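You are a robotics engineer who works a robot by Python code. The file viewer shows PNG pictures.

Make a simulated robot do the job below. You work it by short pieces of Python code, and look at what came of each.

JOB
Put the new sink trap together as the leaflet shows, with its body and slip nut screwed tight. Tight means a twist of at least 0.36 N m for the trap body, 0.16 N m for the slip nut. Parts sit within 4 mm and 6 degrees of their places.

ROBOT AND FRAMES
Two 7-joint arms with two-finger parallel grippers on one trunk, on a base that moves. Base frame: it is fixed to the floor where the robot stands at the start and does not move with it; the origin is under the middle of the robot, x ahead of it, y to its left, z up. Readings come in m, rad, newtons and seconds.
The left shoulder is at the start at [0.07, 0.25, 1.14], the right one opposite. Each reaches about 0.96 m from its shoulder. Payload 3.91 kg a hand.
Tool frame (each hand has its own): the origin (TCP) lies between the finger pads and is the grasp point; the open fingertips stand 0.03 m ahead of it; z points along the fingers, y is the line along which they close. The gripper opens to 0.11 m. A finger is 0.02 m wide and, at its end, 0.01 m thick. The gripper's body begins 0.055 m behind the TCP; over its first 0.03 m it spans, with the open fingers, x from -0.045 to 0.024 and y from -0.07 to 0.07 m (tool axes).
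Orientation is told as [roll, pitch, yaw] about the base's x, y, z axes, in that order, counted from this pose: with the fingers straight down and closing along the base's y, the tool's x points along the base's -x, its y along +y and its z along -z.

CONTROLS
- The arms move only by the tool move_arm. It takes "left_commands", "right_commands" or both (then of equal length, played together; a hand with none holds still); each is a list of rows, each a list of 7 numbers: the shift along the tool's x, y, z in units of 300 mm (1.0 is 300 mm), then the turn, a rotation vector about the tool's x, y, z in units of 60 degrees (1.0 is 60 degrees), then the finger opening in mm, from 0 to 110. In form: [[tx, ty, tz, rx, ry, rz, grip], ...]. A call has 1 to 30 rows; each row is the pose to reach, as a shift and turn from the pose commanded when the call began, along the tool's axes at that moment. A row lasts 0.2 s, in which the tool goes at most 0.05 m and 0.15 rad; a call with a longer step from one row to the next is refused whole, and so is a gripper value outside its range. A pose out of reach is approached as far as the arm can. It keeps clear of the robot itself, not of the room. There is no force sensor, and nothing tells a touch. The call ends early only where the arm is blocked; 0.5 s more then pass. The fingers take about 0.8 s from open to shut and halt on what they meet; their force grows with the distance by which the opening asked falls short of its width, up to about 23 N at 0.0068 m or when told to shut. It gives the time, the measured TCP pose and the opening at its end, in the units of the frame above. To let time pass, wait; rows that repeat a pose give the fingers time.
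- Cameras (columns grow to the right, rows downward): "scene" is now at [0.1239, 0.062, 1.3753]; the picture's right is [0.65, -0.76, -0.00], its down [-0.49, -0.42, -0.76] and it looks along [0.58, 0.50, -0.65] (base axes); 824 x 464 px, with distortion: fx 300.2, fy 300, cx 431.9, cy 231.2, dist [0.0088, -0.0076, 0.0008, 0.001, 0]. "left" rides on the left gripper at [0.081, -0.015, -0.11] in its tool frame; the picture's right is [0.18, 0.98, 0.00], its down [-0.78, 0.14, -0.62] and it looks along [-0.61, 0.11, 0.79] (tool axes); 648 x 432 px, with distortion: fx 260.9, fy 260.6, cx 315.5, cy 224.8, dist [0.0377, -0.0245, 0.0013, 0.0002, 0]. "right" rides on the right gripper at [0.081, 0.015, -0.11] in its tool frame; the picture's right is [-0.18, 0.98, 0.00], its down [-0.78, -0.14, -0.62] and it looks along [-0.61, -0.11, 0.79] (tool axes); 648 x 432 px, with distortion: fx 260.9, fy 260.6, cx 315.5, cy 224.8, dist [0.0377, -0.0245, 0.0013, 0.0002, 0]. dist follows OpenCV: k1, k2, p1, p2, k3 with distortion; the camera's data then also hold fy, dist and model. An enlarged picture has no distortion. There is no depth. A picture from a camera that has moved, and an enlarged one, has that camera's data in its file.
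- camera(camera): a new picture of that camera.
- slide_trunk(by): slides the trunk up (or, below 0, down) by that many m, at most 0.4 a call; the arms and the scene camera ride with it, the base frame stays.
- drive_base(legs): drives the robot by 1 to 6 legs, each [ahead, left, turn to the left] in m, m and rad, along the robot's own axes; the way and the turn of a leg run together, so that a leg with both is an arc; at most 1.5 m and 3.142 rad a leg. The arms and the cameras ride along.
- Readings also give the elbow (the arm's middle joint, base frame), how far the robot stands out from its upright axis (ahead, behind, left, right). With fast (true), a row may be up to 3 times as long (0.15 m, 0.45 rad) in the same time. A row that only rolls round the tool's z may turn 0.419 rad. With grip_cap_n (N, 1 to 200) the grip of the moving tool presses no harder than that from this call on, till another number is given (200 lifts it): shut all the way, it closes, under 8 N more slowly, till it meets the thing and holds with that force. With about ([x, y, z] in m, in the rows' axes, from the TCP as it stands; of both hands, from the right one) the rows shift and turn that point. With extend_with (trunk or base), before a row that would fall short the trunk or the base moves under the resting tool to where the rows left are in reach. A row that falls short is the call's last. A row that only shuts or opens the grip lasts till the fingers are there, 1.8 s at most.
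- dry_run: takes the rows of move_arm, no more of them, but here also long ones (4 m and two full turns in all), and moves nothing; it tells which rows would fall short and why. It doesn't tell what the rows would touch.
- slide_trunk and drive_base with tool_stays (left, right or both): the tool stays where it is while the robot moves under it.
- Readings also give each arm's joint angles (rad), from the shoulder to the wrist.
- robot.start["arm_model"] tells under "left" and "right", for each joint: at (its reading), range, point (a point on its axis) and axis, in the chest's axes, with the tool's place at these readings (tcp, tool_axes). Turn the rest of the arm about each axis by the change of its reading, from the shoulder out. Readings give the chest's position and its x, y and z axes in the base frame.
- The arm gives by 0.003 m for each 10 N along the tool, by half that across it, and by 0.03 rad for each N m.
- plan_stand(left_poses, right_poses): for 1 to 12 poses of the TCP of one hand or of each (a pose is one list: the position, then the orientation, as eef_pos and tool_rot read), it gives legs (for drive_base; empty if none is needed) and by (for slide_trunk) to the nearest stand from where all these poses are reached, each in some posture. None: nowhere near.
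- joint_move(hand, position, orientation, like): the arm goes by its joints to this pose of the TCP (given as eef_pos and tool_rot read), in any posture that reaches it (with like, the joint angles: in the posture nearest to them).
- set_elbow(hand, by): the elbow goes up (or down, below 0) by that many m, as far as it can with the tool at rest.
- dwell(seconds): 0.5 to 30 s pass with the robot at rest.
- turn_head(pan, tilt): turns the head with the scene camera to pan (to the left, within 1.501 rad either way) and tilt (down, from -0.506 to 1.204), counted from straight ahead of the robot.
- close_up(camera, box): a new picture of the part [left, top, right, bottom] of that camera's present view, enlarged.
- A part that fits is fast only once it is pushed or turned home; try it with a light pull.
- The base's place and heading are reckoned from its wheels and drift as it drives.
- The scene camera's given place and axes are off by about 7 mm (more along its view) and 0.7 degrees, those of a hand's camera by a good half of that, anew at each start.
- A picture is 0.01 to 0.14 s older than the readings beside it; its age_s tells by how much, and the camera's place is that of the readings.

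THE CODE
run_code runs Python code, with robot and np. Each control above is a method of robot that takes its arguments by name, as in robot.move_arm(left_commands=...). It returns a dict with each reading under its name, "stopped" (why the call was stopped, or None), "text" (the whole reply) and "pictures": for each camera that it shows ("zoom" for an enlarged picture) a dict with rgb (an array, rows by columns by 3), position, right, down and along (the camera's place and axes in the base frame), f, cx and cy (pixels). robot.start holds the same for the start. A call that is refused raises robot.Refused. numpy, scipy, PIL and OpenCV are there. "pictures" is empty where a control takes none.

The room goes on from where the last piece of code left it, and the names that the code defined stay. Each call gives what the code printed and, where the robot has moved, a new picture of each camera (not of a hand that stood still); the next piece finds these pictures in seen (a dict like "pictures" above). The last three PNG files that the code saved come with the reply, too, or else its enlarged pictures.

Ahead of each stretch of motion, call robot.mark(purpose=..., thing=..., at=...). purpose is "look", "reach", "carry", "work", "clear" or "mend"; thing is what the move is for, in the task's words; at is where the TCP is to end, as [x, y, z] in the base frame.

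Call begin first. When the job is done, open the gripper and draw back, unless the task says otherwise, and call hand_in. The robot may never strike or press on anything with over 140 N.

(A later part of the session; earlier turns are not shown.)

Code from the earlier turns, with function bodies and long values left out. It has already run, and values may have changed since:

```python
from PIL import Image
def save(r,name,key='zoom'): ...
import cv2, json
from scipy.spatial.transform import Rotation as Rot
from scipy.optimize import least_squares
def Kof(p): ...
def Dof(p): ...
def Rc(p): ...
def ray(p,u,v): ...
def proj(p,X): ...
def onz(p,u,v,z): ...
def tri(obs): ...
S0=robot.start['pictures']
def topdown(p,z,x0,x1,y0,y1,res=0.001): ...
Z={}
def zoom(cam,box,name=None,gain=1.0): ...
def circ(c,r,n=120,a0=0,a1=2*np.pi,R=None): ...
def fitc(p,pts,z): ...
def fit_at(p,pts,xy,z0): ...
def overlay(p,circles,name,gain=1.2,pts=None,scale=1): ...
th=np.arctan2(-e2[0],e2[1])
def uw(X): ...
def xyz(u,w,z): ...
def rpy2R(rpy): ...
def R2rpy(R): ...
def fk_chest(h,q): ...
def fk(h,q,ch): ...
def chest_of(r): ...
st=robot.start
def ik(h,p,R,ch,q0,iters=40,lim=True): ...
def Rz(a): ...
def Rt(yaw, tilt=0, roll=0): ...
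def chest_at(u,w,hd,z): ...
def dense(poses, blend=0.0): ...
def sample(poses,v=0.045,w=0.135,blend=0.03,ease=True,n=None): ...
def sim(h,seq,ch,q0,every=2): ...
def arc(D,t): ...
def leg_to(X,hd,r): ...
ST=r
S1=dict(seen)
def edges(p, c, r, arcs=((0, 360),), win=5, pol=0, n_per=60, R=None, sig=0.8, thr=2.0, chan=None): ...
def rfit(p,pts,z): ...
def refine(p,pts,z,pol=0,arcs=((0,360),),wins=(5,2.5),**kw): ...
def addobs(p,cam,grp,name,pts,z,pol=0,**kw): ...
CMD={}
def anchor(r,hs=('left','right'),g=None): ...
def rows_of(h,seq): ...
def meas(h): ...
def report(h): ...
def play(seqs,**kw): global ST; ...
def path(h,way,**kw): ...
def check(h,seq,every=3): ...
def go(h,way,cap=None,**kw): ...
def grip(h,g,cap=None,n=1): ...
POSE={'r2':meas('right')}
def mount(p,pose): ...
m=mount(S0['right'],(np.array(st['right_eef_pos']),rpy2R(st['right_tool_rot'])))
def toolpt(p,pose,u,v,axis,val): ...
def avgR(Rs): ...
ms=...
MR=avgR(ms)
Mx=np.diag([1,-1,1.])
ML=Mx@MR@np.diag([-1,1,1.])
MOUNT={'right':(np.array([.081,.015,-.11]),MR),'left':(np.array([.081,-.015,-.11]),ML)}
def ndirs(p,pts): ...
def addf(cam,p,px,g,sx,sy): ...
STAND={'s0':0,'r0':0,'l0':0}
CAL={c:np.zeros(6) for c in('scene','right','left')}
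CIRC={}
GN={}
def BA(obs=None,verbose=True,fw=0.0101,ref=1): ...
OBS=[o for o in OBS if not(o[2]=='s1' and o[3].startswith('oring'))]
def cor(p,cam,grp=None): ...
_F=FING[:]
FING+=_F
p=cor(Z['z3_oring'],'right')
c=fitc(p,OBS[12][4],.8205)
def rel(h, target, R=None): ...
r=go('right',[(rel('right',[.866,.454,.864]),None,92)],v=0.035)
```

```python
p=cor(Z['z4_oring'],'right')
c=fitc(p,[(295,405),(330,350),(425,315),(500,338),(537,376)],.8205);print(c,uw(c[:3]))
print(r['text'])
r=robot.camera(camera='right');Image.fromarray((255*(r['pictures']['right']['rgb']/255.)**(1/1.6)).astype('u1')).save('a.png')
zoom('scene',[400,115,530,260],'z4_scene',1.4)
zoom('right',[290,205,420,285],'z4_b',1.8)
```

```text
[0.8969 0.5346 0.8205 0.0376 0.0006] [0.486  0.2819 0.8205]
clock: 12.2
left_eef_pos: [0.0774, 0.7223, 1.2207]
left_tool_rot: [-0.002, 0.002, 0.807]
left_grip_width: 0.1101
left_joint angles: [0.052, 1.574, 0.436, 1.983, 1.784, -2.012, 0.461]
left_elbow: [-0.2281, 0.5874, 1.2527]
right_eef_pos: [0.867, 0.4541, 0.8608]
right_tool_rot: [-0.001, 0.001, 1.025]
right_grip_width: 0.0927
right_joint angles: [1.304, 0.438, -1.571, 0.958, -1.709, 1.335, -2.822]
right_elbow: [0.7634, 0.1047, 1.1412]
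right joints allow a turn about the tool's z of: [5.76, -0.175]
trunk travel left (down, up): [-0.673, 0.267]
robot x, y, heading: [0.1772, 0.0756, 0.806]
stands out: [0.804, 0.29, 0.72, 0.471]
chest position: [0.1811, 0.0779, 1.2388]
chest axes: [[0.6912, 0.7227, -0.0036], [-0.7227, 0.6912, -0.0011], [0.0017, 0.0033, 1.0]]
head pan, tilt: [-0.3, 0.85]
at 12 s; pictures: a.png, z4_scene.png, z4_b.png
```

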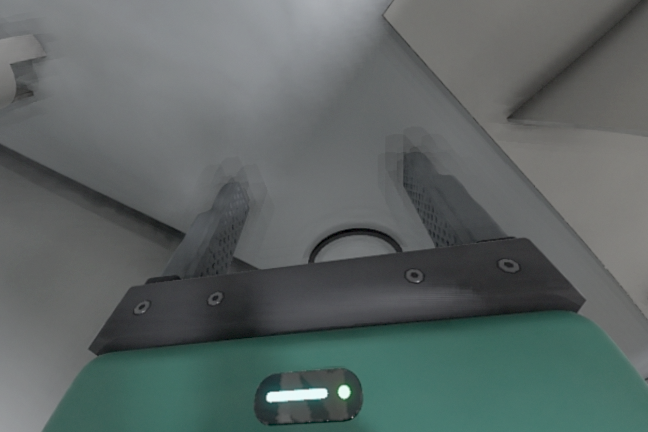

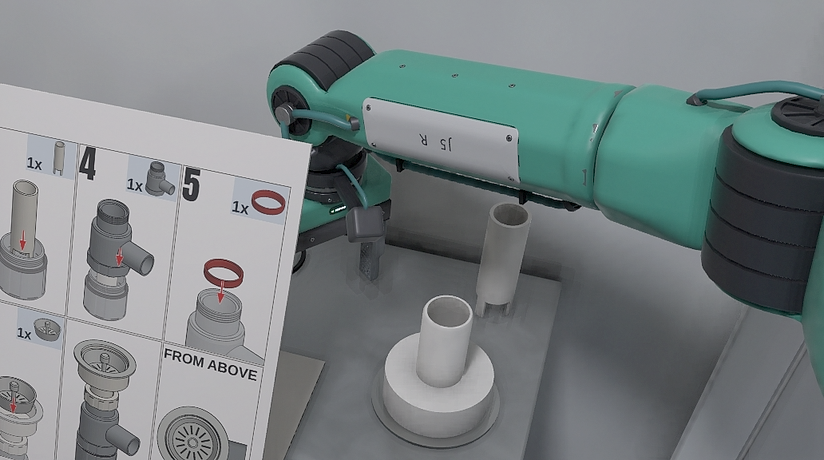

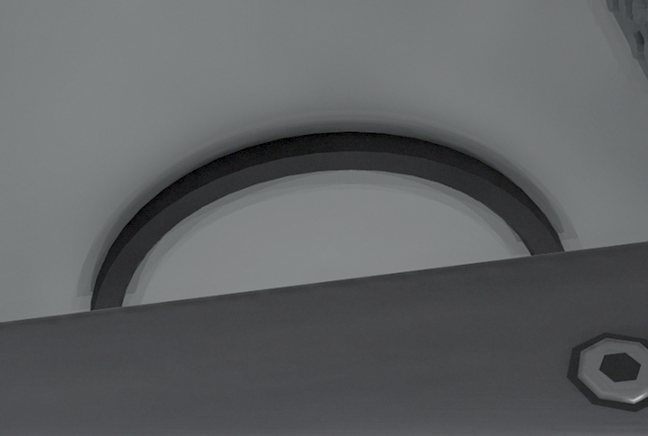

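```python
for z in(.814,.818,.822):
    print('z',z)
    for nm,g,pxs in(('z4_oring','r4',[(104,390),(168,421)]),('z3_oring','r3',[(0,322),(113,388),(197,434)]),('z2_body','r2',[(0,283),(215,434)]),('z2_tube','r2',[(275,340),(420,433)])):
        print('  ',nm,[np.round(uw(onz(cor(Z[nm],'right',g),*q,z))[:2],4) for q in pxs])
X,e=tri([(cor(Z['z2_body'],'right','r2'),151,110),(cor(Z['z3_oring'],'right','r3'),540,432)]);print('outlet mouth',X,uw(X),e)
sc=cor(S1['scene'],'scene')
print('switch',[uw(tri([(cor(S0['scene'],'scene'),*a),(cor(seen['scene'],'scene'),*b)])[0]) for a,b in(((548,28),(484,21)),((585,31),(526,23)),((575,73),(516,71)),((541,69),(479,68)))])
print('skirting',uw(onz(sc,490,322,0)),uw(onz(sc,512,326,0)),uw(onz(cor(S0['scene'],'scene'),545,350,0)))
p=cor(Z['z4_b'],'right');c,e=refine(p,[(92,300),(150,196),(340,131),(480,165),(563,247)],.819,1,arcs=((185,295),));print(c)
c,e=refine(p,[(123,304),(190,220),(350,170),(470,196),(530,253)],.823,-1,arcs=((190,290),));print(c)
```

```text
z 0.814
   z4_oring [array([0.5446, 0.2027]), array([0.5447, 0.2261])]
   z3_oring [array([0.5433, 0.1552]), array([0.5441, 0.2012]), array([0.5435, 0.239 ])]
   z2_body [array([0.543 , 0.3336]), array([0.543, 0.46 ])]
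   z2_tube [array([0.5439, 0.0319]), array([0.5421, 0.0656])]
z 0.818
   z4_oring [array([0.5404, 0.2016]), array([0.5404, 0.2244])]
   z3_oring [array([0.5403, 0.1553]), array([0.5411, 0.2005]), array([0.5405, 0.2376])]
   z2_body [array([0.5413, 0.3319]), array([0.5413, 0.457 ])]
   z2_tube [array([0.5422, 0.0332]), array([0.5404, 0.0665])]
z 0.822
   z4_oring [array([0.5361, 0.2005]), array([0.5362, 0.2227])]
   z3_oring [array([0.5373, 0.1554]), array([0.5381, 0.1997]), array([0.5375, 0.2361])]
   z2_body [array([0.5397, 0.3301]), array([0.5397, 0.4541])]
   z2_tube [array([0.5405, 0.0344]), array([0.5387, 0.0675])]
outlet mouth [0.8506 0.558  0.8537] [0.4447 0.3133 0.8537] [np.float64(0.0013995664362365413), np.float64(0.001399566436236328)]
switch [array([0.5385, 0.1473, 1.2838]), array([0.5686, 0.0659, 1.2792]), array([0.5683, 0.0647, 1.1874]), array([0.5417, 0.146 , 1.1936])]
skirting [ 0.5425 -0.0531 -0.    ] [ 0.5567 -0.1626  0.    ] [ 0.5547 -0.1411  0.    ]
[0.8973 0.5348 0.819  0.0378 0.    ]
[0.8971 0.5345 0.823  0.0337 0.    ]
at 12 s; pictures: none, as the robot has not moved
```

```python
zt=0.8175
ALL=[]
def keep(tag): ALL.append((tag,dict(seen),dict(ST)))
keep('r4')
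anchor(ST,('right',))
def tip(T,yaw,al,g,xo=0.01):
    R=Rt(yaw,al);return (np.array(T)-0.03*R[:,2]-xo*R[:,0],R,g)
dirv=np.array([np.cos(th+np.radians(48)),np.sin(th+np.radians(48)),0])
ring=np.array([.8972,.5346,zt])
H=ring-0.016*dirv
seq=path('right',[tip(xyz(.445,.22,zt+.024),48,9,40),tip(H+[0,0,.016],48,25,0)],v=0.025,w=0.09,blend=0.015)
q=check('right',seq,2);print('wrist',uw(fk('right',q,chest_of(ST))[2][5]))
robot.mark(purpose='mend',thing='O-ring',at=[float(x) for x in seq[-1][0]])
r=play({'right':seq})
zoom('right',[230,120,430,270],'z5',1.7)
```

```text
0 [0.444 0.214 0.865] q [ 1.3   0.44 -1.57  0.98 -1.73  1.29 -2.8 ] elbow [ 0.279 -0.118  1.141] 
2 [0.455 0.235 0.871] q [ 1.3   0.47 -1.56  1.04 -1.82  1.14 -2.74] elbow [ 0.281 -0.127  1.14 ] 
4 [0.469 0.261 0.866] q [ 1.28  0.45 -1.56  1.03 -1.91  0.97 -2.69] elbow [ 0.278 -0.123  1.132] 
5 [0.473 0.267 0.865] q [ 1.27  0.45 -1.56  1.02 -1.94  0.93 -2.68] elbow [ 0.277 -0.122  1.129] 
6 rows; every row is in reach
wrist [0.4194 0.2075 1.0371]
right t 13.8 xyz [0.8877 0.5174 0.8646] uw [0.4738 0.2666 0.8646] err mm [ 0.7 -0.5 -0.3] rot mrad [ 2.   2.  -3.3] grip 0.0 
   q [1.271, 0.459, -1.56, 1.04, -1.946, 0.93, -2.662] elbow [ 0.2745 -0.127   1.131 ]
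at 14 s; pictures: scene, right, z5.png
```

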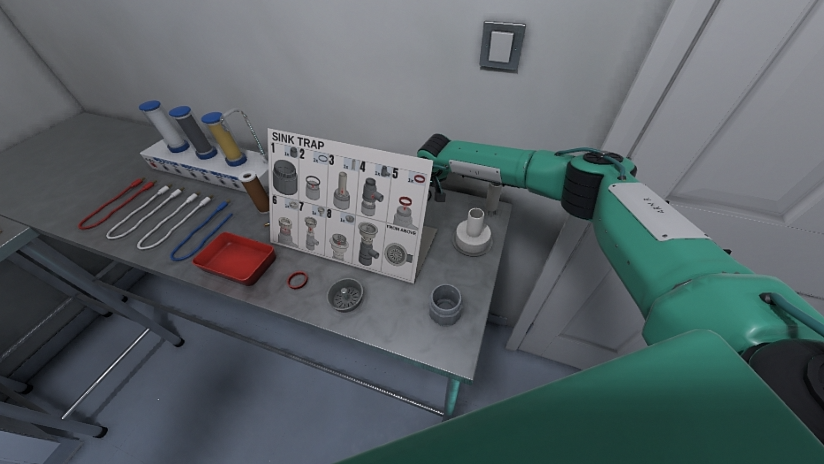

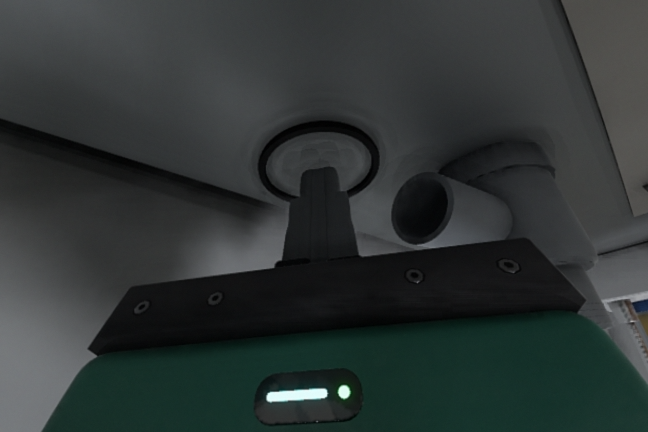

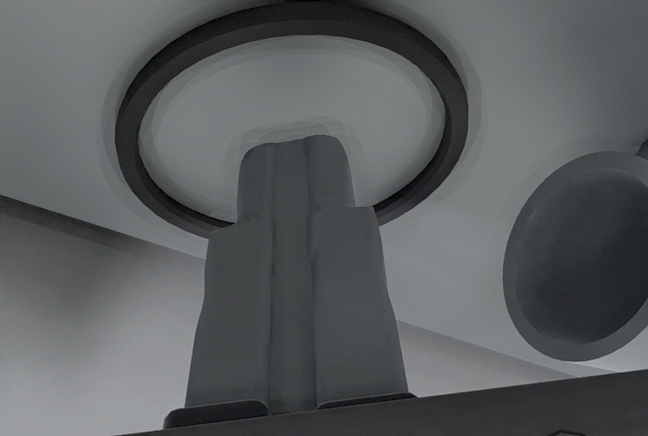

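```python
keep('r5');POSE['r5']=meas('right')
zoom('right',[380,125,620,285],'z5_body',1.9)
zoom('right',[250,110,390,210],'z5_ring',1.9)
p=cor(Z['z5'],'right')
print('ring',fitc(p,[(115,130),(170,42),(300,0),(420,32),(468,110),(430,192),(165,215)],zt+.0025))
print('tip',toolpt(p,POSE['r5'],290,140,0,.01),toolpt(p,POSE['r5'],290,140,2,.03))
goal=xyz(.437,.205,zt)
dv=(ring-goal)/np.linalg.norm(ring-goal)
Tend=goal-0.032*dv
seq=path('right',[tip(H+[0,0,.0007],48,25,0)],v=0.012)+[]
CM=CMD['right'];CMD['right']=seq[-1]
seq+=path('right',[tip(Tend+[0,0,.0007],48,10,0)],v=0.016,w=0.05);CMD['right']=CM
robot.mark(purpose='mend',thing='O-ring',at=[float(x) for x in seq[-1][0]])
r=play({'right':seq})
zoom('right',[205,120,435,280],'z6',1.7)
```

```text
ring [0.8988 0.537  0.82   0.039  0.0006]
tip [0.01   0.0019 0.0295] [0.0098 0.0019 0.03  ]
right t 16.4 xyz [0.8547 0.4263 0.8514] uw [0.4247 0.1831 0.8514] err mm [1.5 1.9 1.9] rot mrad [14.4 -4.2 -0.9] grip 0.0 
   q [1.269, 0.609, -1.59, 1.264, -1.843, 1.141, -2.644] elbow [ 0.2867 -0.1881  1.1378]
at 16 s; pictures: scene, right, z5_body.png, z5_ring.png, z6.png
```

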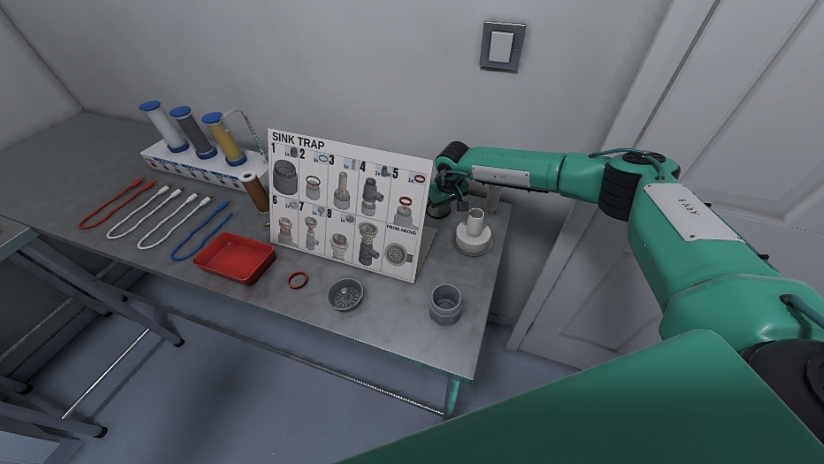

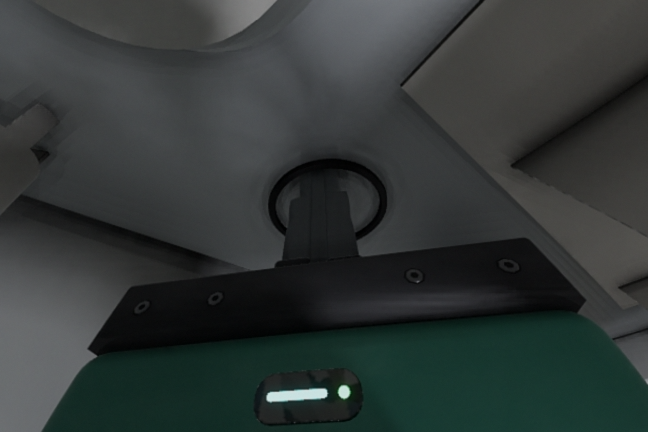

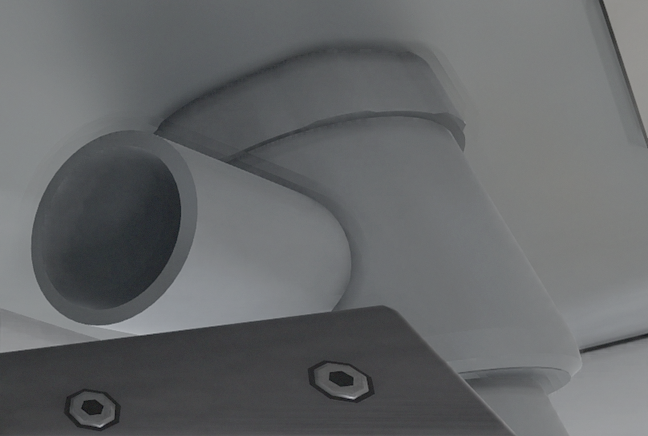

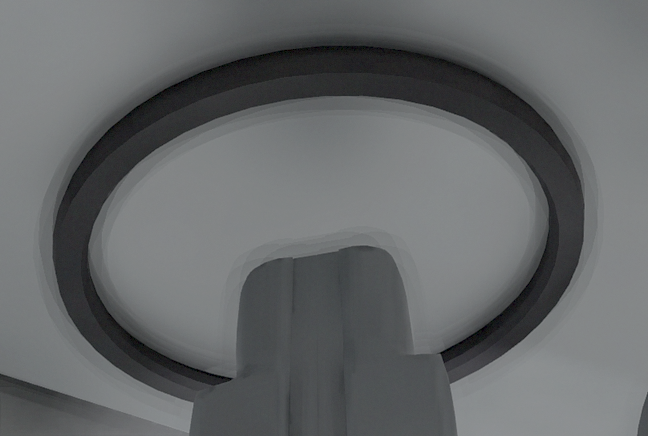

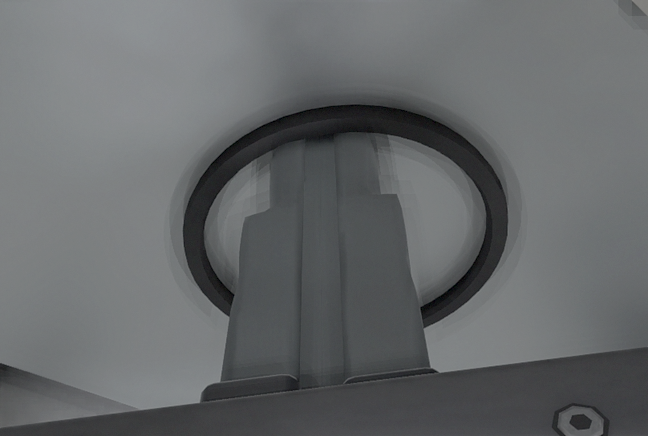

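```python
keep('r6');POSE['r6']=meas('right')
def intool(p,cam):
    q=dict(p);t,R=MOUNT[cam];c=CAL[cam];q['position']=t+R@c[:3];R=R@Rot.from_rotvec(c[3:]).as_matrix();q['right'],q['down'],q['along']=R.T;return q
def atpose(p,cam,pose):
    q=intool(p,cam);t,R=pose;q['position']=t+R@q['position']
    for k in('right','down','along'):q[k]=R@q[k]
    return q
I=(np.zeros(3),np.eye(3))
pt=intool(Z['z5_ring'],'right');print('tip',toolpt(pt,I,316,254,0,.01),toolpt(pt,I,294,258,2,.03),toolpt(pt,I,339,251,2,.03))
for nm,g,pts in(('z6','r6',[(183,235),(235,145),(350,105),(470,145),(507,215),(470,292),(215,300)]),('z5_ring','r5',[(53,255),(130,115),(335,46),(520,105),(584,210),(520,335),(130,365)])):
  for p in (atpose(Z[nm],'right',POSE[g]),cor(Z[nm],'right')):
    for z in(.820,.8225):
        c,e=refine(p,pts,z,1,arcs=((110,360),(0,10)));print(nm,c)
c,e=refine(atpose(Z['z6'],'right',POSE['r6']),[(183,235),(235,145),(350,105),(470,145),(507,215),(470,292),(215,300)],.8215,1,arcs=((110,360),(0,10)))
ring=np.array([c[0],c[1],0.819])
p0,Ra,_=CMD['right']
seq=path('right',[(p0+[0,0,.016]+0.004*dirv,Rt(48,7),0),(ring+[0,0,.046],Rt(48),94)],v=0.012,w=0.05,blend=0.008)
seq+= [seq[-1]]
robot.mark(purpose='reach',thing='O-ring',at=[float(ring[0]),float(ring[1]),.8505])
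r=play({'right':seq})
zoom('right',[205,105,435,275],'z7',1.7)
```

```text
tip [ 0.01   -0.0001  0.0298] [ 0.0099 -0.0029  0.03  ] [0.0098 0.0029 0.03  ]
z6 [0.8695 0.4517 0.82   0.0388 0.0004]
z6 [0.868  0.4496 0.8225 0.038  0.0004]
z6 [0.8697 0.4533 0.82   0.0393 0.0004]
z6 [0.8682 0.4513 0.8225 0.0385 0.0004]
z5_ring [0.9002 0.5354 0.82   0.0385 0.0002]
z5_ring [0.8984 0.5329 0.8225 0.0376 0.0002]
z5_ring [0.8986 0.5366 0.82   0.0384 0.0002]
z5_ring [0.8968 0.5341 0.8225 0.0375 0.0002]
right t 18.1 xyz [0.8696 0.4534 0.8634] uw [0.4443 0.207  0.8634] err mm [ 1.   3.  -1.6] rot mrad [ 4.6  1.8 -2.6] grip 0.0947 
   q [1.311, 0.442, -1.576, 0.956, -1.696, 1.333, -2.824] elbow [ 0.2775 -0.1173  1.1439]
at 18 s; pictures: scene, right, z7.png
```

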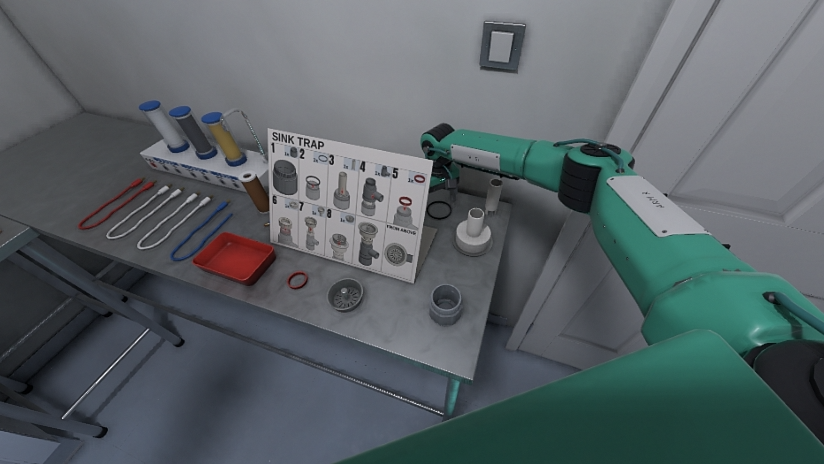

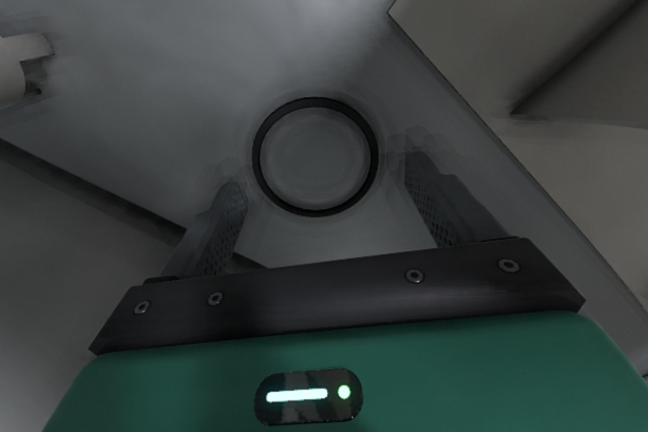

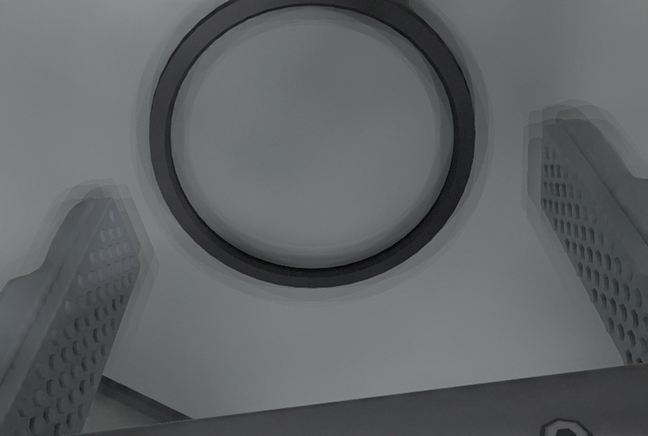

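```python
keep('r7');POSE['r7']=meas('right')
p=intool(zoom('right',[235,85,395,230],'z7b',1.7),'right')
c0=fitc(intool(Z['z7'],'right'),[(149,135),(180,20),(440,30),(474,130),(420,250),(315,287),(200,240)],.042)
for z in(.040,.042,.044):
    c,e=refine(p,c0,z,1);ci,e=refine(p,[*c0[:3],.0335],z,-1,wins=(8,3));print(c,ci)
c,e=refine(p,c0,.042,1)
pm,Rm=meas('right');d=Rm@np.array([c[0],c[1],0]);d[2]=0.8500-pm[2];print(d)
r=go('right',[(CMD['right'][0]+d,None,90)],v=0.008)
zoom('right',[205,105,435,275],'z8',1.7)
```

```text
[ 0.0069 -0.0023  0.04    0.0376  0.0001] [ 0.0077 -0.0022  0.04    0.0322  0.0001]
[ 0.0059 -0.0025  0.042   0.0381  0.0001] [ 0.0067 -0.0024  0.042   0.0326  0.0001]
[ 0.005  -0.0027  0.044   0.0387  0.0001] [ 0.0058 -0.0026  0.044   0.033   0.0001]
[-0.001  -0.0064 -0.0134]
right t 19.3 xyz [0.8688 0.4463 0.8526] uw [0.4422 0.2002 0.8526] err mm [1.1 2.2 1. ] rot mrad [ 1.9  1.2 -2.6] grip 0.0907 
   q [1.293, 0.456, -1.581, 0.97, -1.703, 1.318, -2.82] elbow [ 0.2776 -0.1243  1.1381]
at 19 s; pictures: scene, right, z7b.png, z8.png
```

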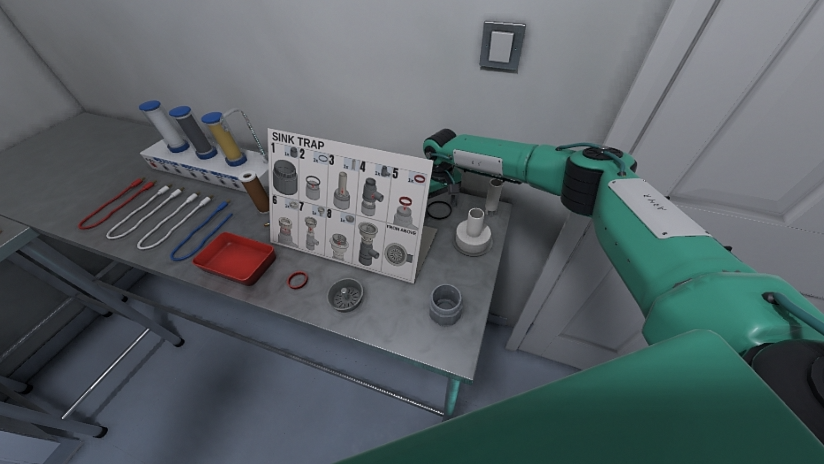

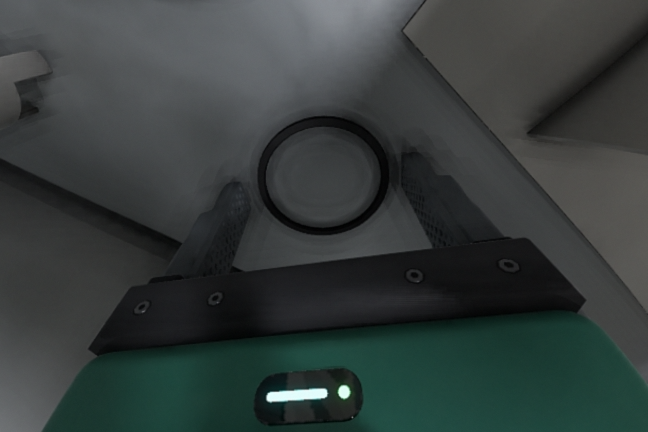

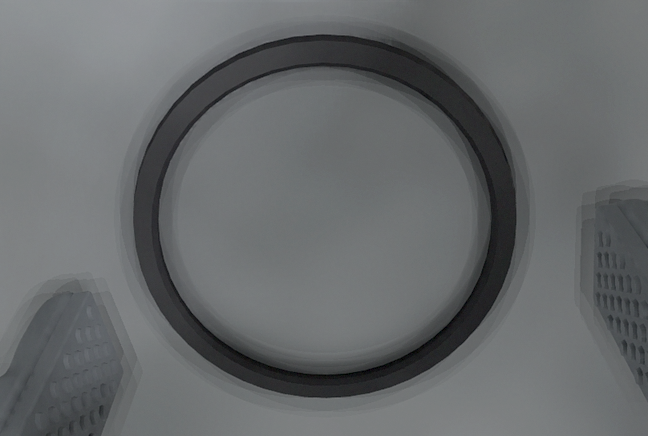

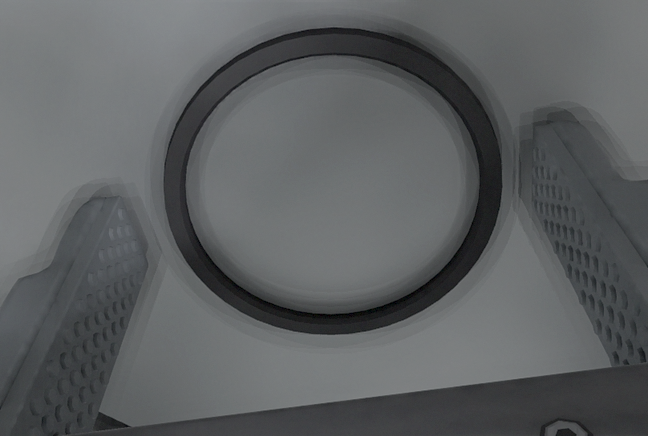

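```python
p=intool(Z['z8'],'right')
for z in(.029,.031):
    c,e=refine(p,[(164,185),(210,80),(330,28),(450,65),(502,175),(450,290),(330,334),(210,285)],z,1);print(c)
p0,Ra,_=CMD['right']
r=play({'right':[(p0+[0,0,-.0015],Ra,86),(p0+[0,0,-.0028],Ra,83)]})
r=grip('right',0,cap=14)
zoom('right',[205,105,435,275],'z9',1.7)
```

```text
[-0.0004  0.0009  0.029   0.0379  0.0002]
[-0.0015  0.0008  0.031   0.0384  0.0002]
right t 20.0 xyz [0.8679 0.4447 0.8491] uw [0.441  0.1988 0.8491] err mm [0.2 0.6 0.3] rot mrad [-1.2  1.9 -1.6] grip 0.0836 
   q [1.292, 0.452, -1.583, 0.967, -1.703, 1.316, -2.82] elbow [ 0.2793 -0.1211  1.1372]
right t 20.7 xyz [0.8678 0.4444 0.8491] uw [0.4408 0.1985 0.8491] err mm [0.1 0.3 0.3] rot mrad [-1.7  1.  -1.6] grip 0.075 
   q [1.292, 0.452, -1.583, 0.969, -1.705, 1.316, -2.819] elbow [ 0.2793 -0.1211  1.1372]
at 21 s; pictures: scene, right, z9.png
```

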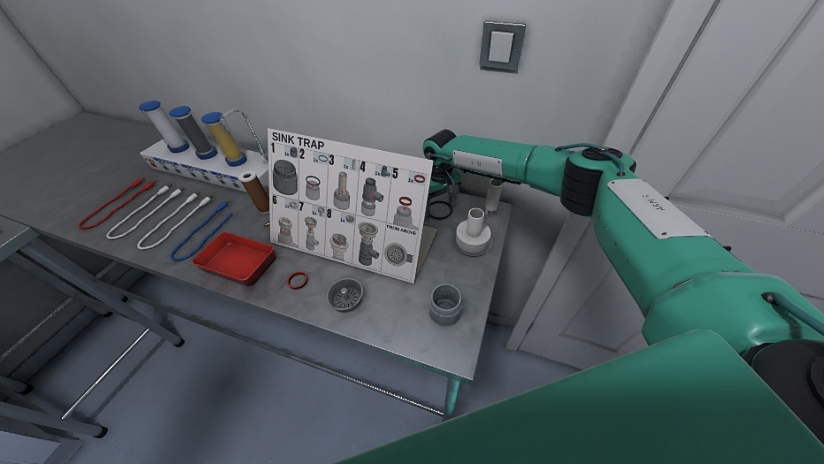

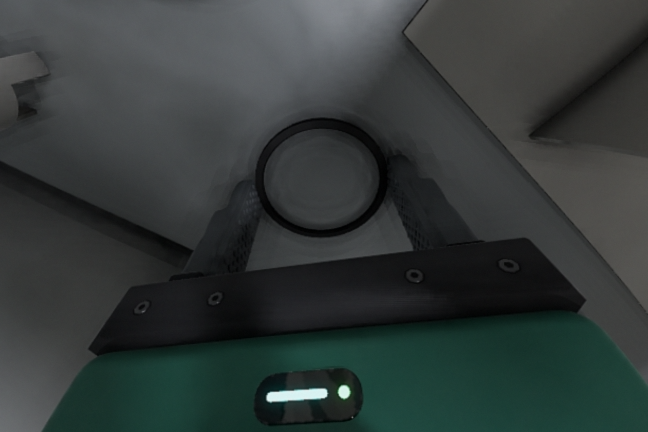

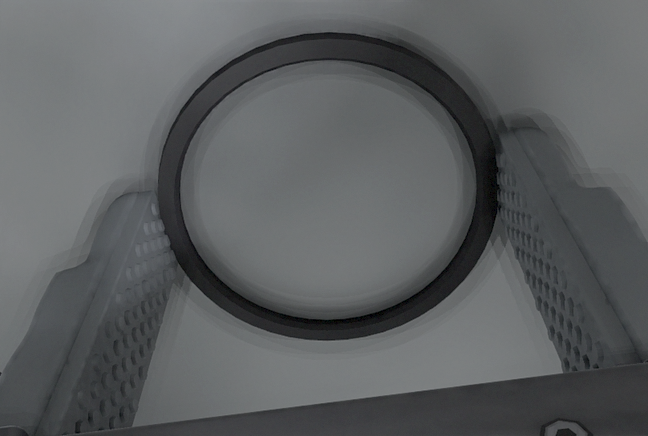

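```python
keep('r9')
cup=np.array(CIRC['cup_top_in'][:3]);print(uw(cup))
p0,Ra,_=CMD['right']
seq=path('right',[p0+[0,0,.05],xyz(.435,.16,1.0),xyz(.40,.055,1.01),xyz(.22,.05,1.0),(np.array([cup[0],cup[1],.965])),(np.array([cup[0],cup[1],.935]))],v=0.04,blend=0.025)
check('right',seq)
robot.mark(purpose='carry',thing='O-ring',at=[float(cup[0]),float(cup[1]),.897])
r=play({'right':seq})
zoom('right',[230,85,410,250],'z10',1.5)
zoom('scene',[400,250,490,330],'z10s',1.4)
```

```text
[0.1311 0.0901 0.8838]
0 [0.441 0.198 0.877] q [ 1.32  0.47 -1.58  1.   -1.7   1.35 -2.81] elbow [ 0.283 -0.127  1.149] 
3 [0.435 0.162 0.989] q [ 1.46  0.62 -1.54  1.24 -1.64  1.51 -2.73] elbow [ 0.298 -0.182  1.203] 
6 [0.391 0.058 1.009] q [ 1.47  0.91 -1.53  1.63 -1.63  1.53 -2.64] elbow [ 0.288 -0.298  1.214] 
9 [0.272 0.051 1.003] q [ 1.45  0.97 -1.55  1.99 -1.67  1.53 -2.33] elbow [ 0.282 -0.319  1.21 ] 
12 [0.161 0.076 0.977] q [ 1.4   0.84 -1.59  2.19 -1.75  1.52 -2.  ] elbow [ 0.291 -0.27   1.189] 
14 [0.131 0.09  0.935] q [ 1.33  0.76 -1.64  2.19 -1.86  1.48 -1.91] elbow [ 0.291 -0.242  1.164] 
15 rows; every row is in reach
right t 24.2 xyz [0.5826 0.2818 0.9338] uw [0.1307 0.0907 0.9338] err mm [-0.5  0.6 -1.2] rot mrad [-3.4  2.1 -1.6] grip 0.0747 
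   q [1.337, 0.759, -1.658, 2.19, -1.855, 1.47, -1.901] elbow [ 0.2906 -0.2427  1.168 ]
at 24 s; pictures: scene, right, z10.png, z10s.png
```

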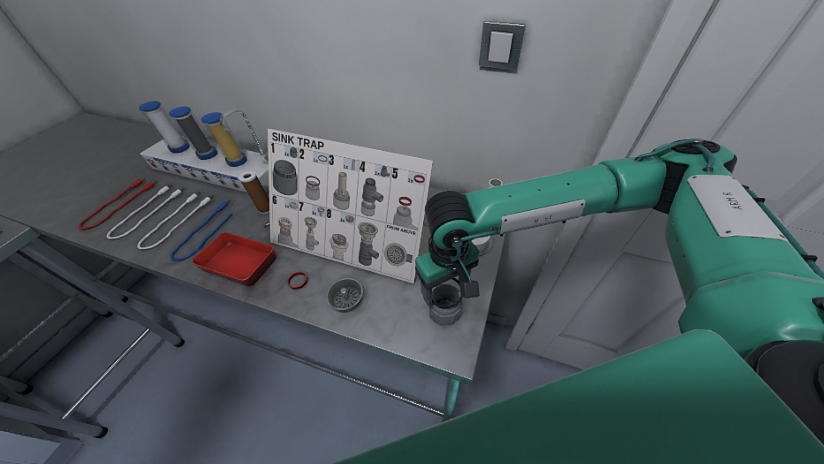

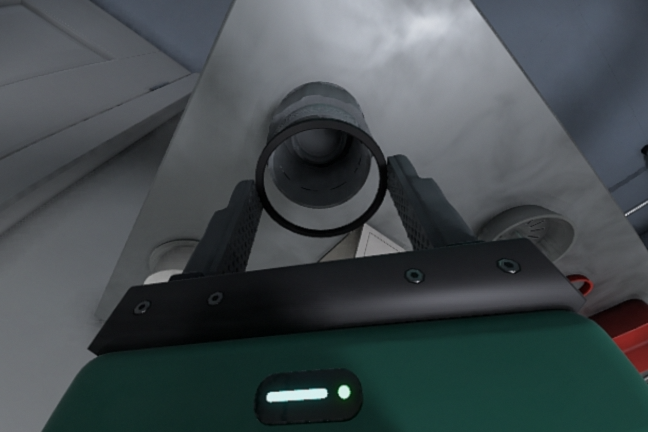

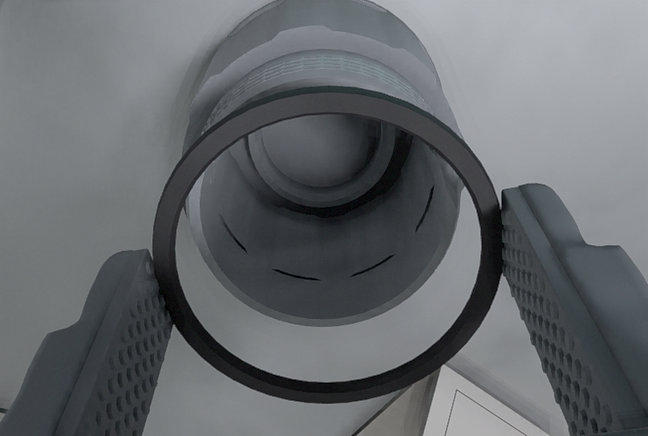

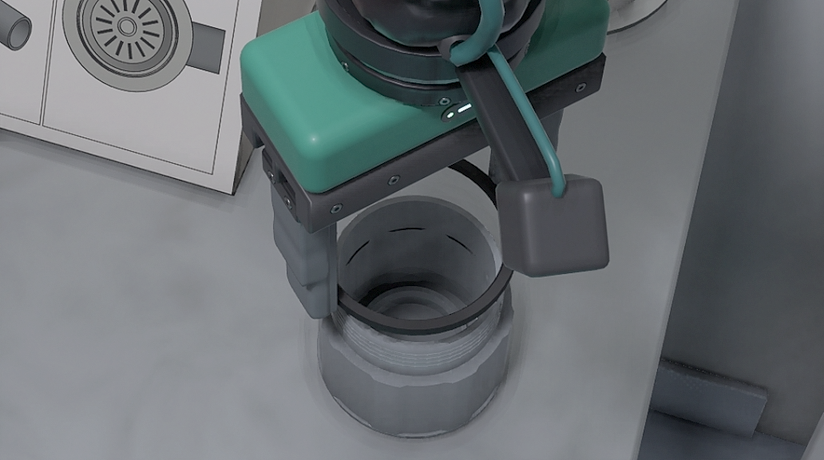

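```python
keep('r10');POSE['r10']=meas('right')
pr=atpose(Z['z10'],'right',POSE['r10']);ps=cor(Z['z10s'],'scene')
zr=POSE['r10'][0][2]-0.0285
ro,e_ro=refine(pr,[(153,250),(200,140),(325,86),(450,130),(503,245),(450,355),(325,403),(200,355)],zr,0,wins=(4,2.5));print('ring o',ro,len(e_ro))
ri,e_ri=refine(pr,[(175,250),(220,152),(325,114),(430,147),(481,245),(435,340),(325,382),(215,340)],zr,0,wins=(4,2.5));print('ring i',ri,len(e_ri))
for z in(.882,.884,.886):
    co,e_co=refine(pr,[(187,205),(220,280),(320,327),(420,288),(459,205)],z,0,arcs=((-30,140),),wins=(3,2));print('cup o',co,len(e_co))
    ci,e_ci=refine(pr,[(200,205),(230,278),(320,318),(410,283),(447,205)],z,0,arcs=((-30,140),),wins=(3,2));print('cup i',ci,len(e_ci))
for z in(.882,.884,.886):
    print('scene cup i',refine(ps,[(345,245),(375,210),(415,201),(460,213),(490,250)],z,0,arcs=((-60,70),),wins=(3,2))[0])
overlay(pr,[ro,ri,co,ci],'a.png');overlay(ps,[ro,ri,CIRC['cup_top_in']],'b.png')
```

```text
ring o [0.5833 0.2828 0.9053 0.0382 0.0002] 57
ring i [0.5827 0.2819 0.9053 0.0327 0.0002] 58
cup o [0.583  0.2811 0.882  0.0324 0.    ] 20
cup i [0.5831 0.2811 0.882  0.0298 0.    ] 25
cup o [0.5824 0.2804 0.884  0.032  0.    ] 20
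cup i [0.5824 0.2804 0.884  0.0295 0.    ] 25
cup o [0.5818 0.2797 0.886  0.0316 0.    ] 20
cup i [0.5818 0.2797 0.886  0.0291 0.    ] 25
scene cup i [0.5835 0.2812 0.882  0.0295 0.    ]
scene cup i [0.5825 0.2807 0.884  0.0294 0.    ]
scene cup i [0.5815 0.2803 0.886  0.0293 0.    ]
at 24 s; pictures: a.png, b.png
```

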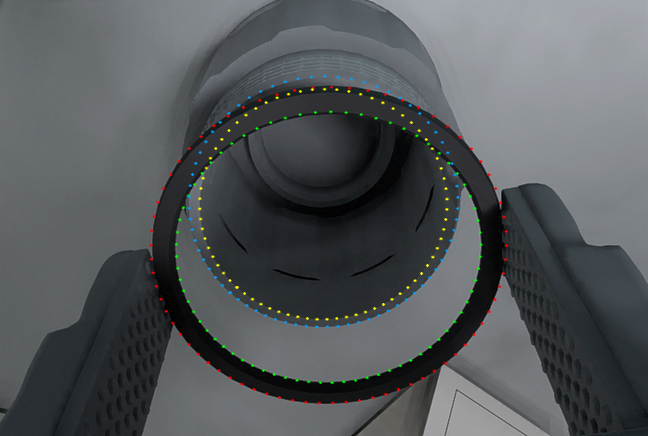

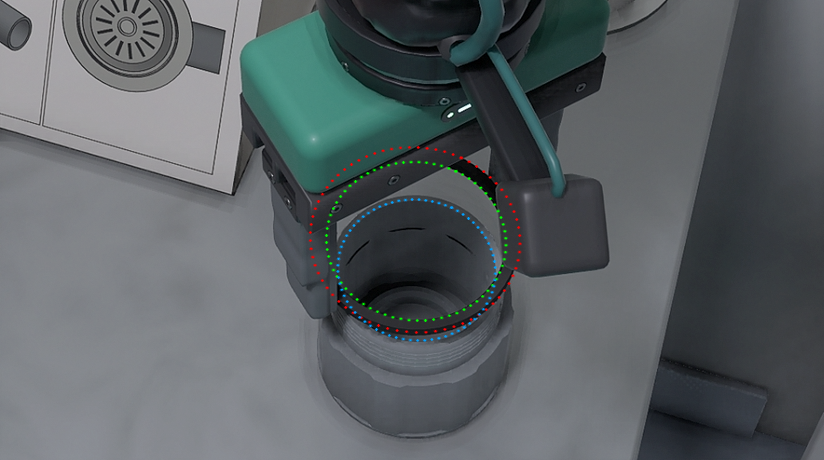

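```python
r=go('right',[CMD['right'][0]+[-.0006,-.0019,-.016]],v=0.01)
keep('r11');POSE['r11']=meas('right')
zoom('right',[240,100,400,245],'z11',1.7)
zoom('scene',[415,265,480,330],'z11s',1.5)
```

```text
right t 25.2 xyz [0.5833 0.2809 0.9179] uw [0.1313 0.0897 0.9179] err mm [ 0.8  1.6 -1.1] rot mrad [-3.1  0.7 -1.6] grip 0.0747 
   q [1.312, 0.759, -1.674, 2.18, -1.887, 1.452, -1.906] elbow [ 0.2882 -0.2441  1.1605]
at 25 s; pictures: scene, right, z11.png, z11s.png
```

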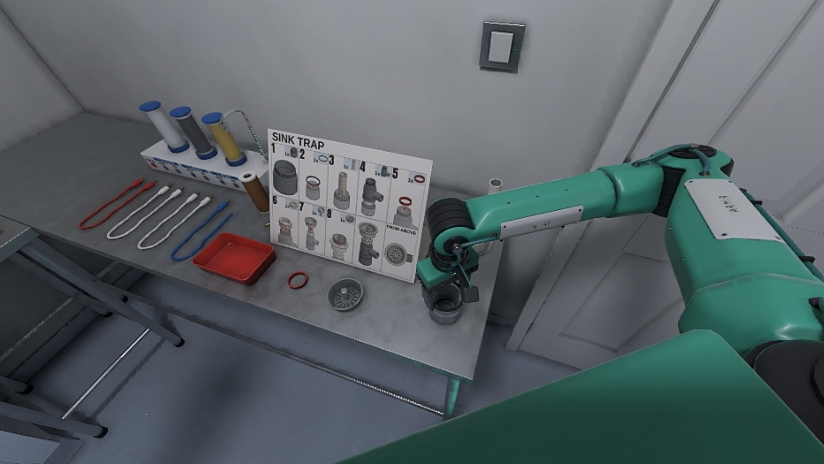

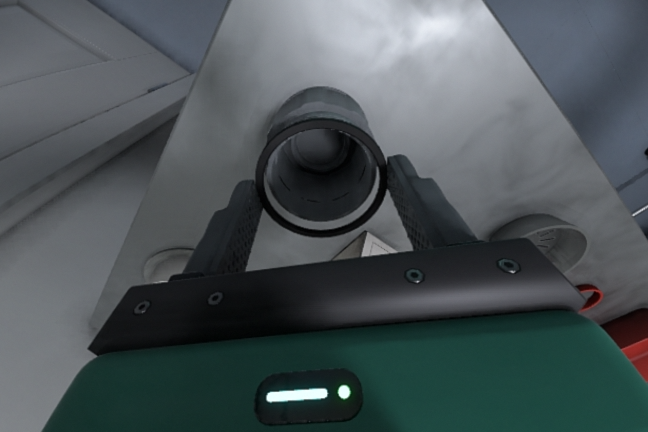

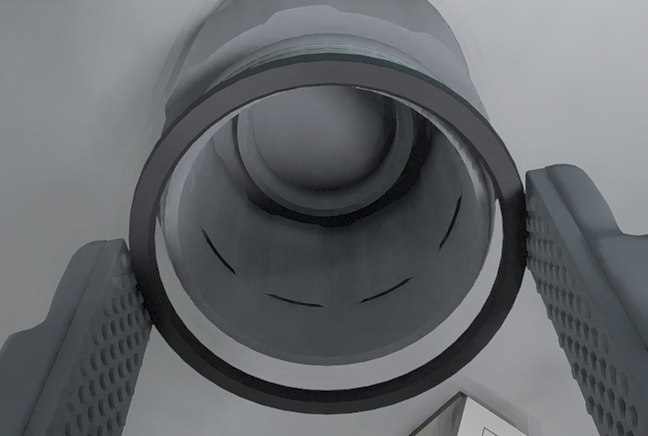

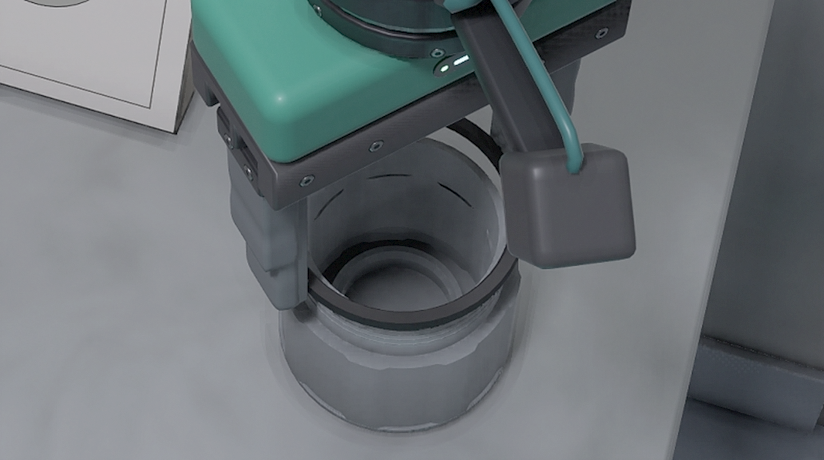

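```python
pr=atpose(Z['z11'],'right',POSE['r11']);ps=cor(Z['z11s'],'scene')
zr=POSE['r11'][0][2]-0.0285
pm=POSE['r11'][0]
ro,_=refine(pr,[pm[0],pm[1],zr,.0382],zr,0,wins=(6,2.5));ri,_=refine(pr,[pm[0],pm[1],zr,.0327],zr,0,wins=(6,2.5));print(ro,ri,sep='\n')
for z in(.8835,.8845,.8855):
    co,_=refine(pr,[(160,215),(200,315),(325,366),(450,320),(495,215)],z,1,arcs=((-20,135),),wins=(4,2));print('cup o',co)
# ring's lower inner edge on the far side and upper inner edge on the near side
for dz,arcs in((-.002,((-20,135),)),(.002,((170,305),))):
    print(dz,refine(pr,[*ri[:2],zr+dz,ri[3]],zr+dz,0,arcs=arcs,wins=(8,2.5))[0])
print('seat inner top',fit_at(pr,[(252,112),(272,167),(325,192),(380,168),(397,112)],co[:2],.83))
print('seat outer top',fit_at(pr,[(237,120),(262,188),(325,214),(390,186),(413,115)],co[:2],.83))
print('shoulder',fit_at(pr,[(170,100),(225,47),(330,5),(420,30),(478,92)],co[:2],.865))
print('shoulder s',fit_at(ps,[(281,312),(325,360),(385,370),(440,368),(490,340),(520,285)],co[:2],.865))
```

```text
[0.5842 0.282  0.8894 0.0382 0.0001]
[0.5835 0.2812 0.8894 0.0326 0.0002]
cup o [0.5825 0.28   0.8835 0.0318 0.    ]
cup o [0.5822 0.2796 0.8845 0.0316 0.    ]
cup o [0.5818 0.2792 0.8855 0.0314 0.    ]
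-0.002 [0.584  0.2817 0.8874 0.0334 0.    ]
0.002 [0.5829 0.2791 0.8914 0.0309 0.0001]
seat inner top [0.5816 0.2794 0.8265 0.0183 0.0003]
seat outer top [0.5817 0.2793 0.8327 0.0217 0.0001]
shoulder [0.5817 0.2793 0.8652 0.0362 0.0005]
shoulder s [0.5806 0.282  0.8686 0.0401 0.0008]
at 25 s; pictures: none, as the robot has not moved
```

```python
p0,Ra,g=CMD['right'];d=np.array([-.0012,-.0014,0])
r=play({'right':[(p0+d+[0,0,dz],Ra,g) for dz in(0,-.001,-.003,-.006,-.009,-.012)]})
keep('r12')
zoom('right',[240,100,400,245],'z12',1.7)
zoom('scene',[415,265,480,330],'z12s',1.5)
```

```text
right t 26.6 xyz [0.5812 0.2803 0.9057] uw [0.1291 0.0895 0.9057] err mm [-0.1  2.4 -1.3] rot mrad [-3.1  0.7 -1.6] grip 0.0747 
   q [1.292, 0.754, -1.686, 2.173, -1.915, 1.438, -1.901] elbow [ 0.289  -0.243   1.1514]
at 27 s; pictures: scene, right, z12.png, z12s.png
```

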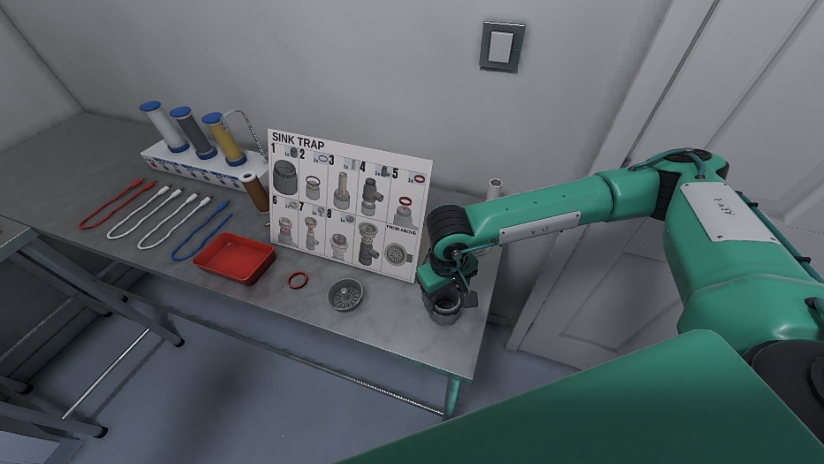

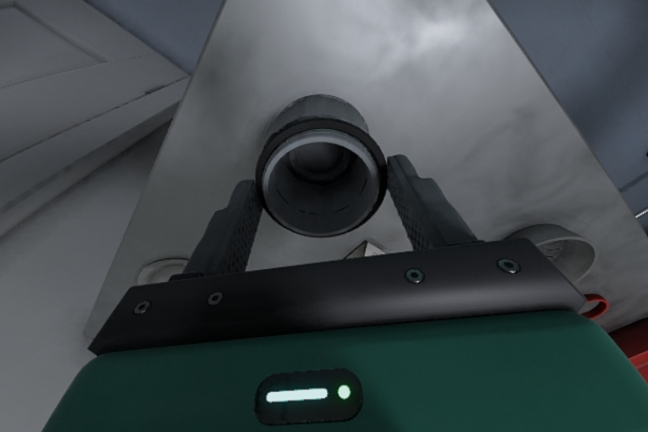

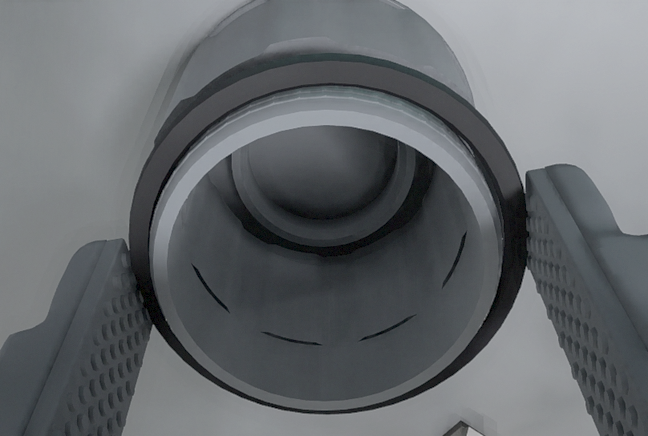

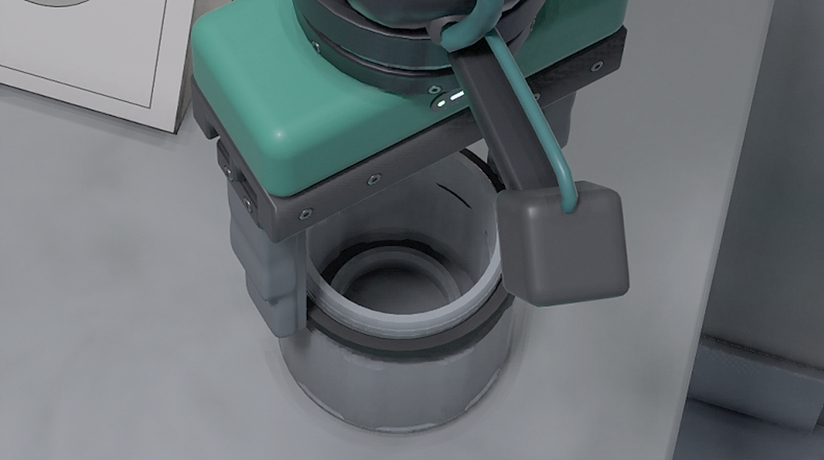

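```python
p0,Ra,g=CMD['right']
robot.mark(purpose='work',thing='O-ring',at=[.582,.280,.895])
r=play({'right':[(p0+[0,0,dz],Ra,g) for dz in(-.003,-.006,-.009,-.011,-.0115)]})
keep('r13');POSE['r13']=meas('right')
zoom('right',[240,100,400,245],'z13',1.7)
zoom('scene',[415,265,480,330],'z13s',1.5)
```

```text
right t 27.7 xyz [0.5794 0.28   0.8959] uw [0.1273 0.0896 0.8959] err mm [-1.9  2.1  0.4] rot mrad [-2.2  0.2 -1.6] grip 0.0747 
   q [1.276, 0.752, -1.696, 2.162, -1.937, 1.426, -1.902] elbow [ 0.2842 -0.2441  1.1489]
at 28 s; pictures: scene, right, z13.png, z13s.png
```

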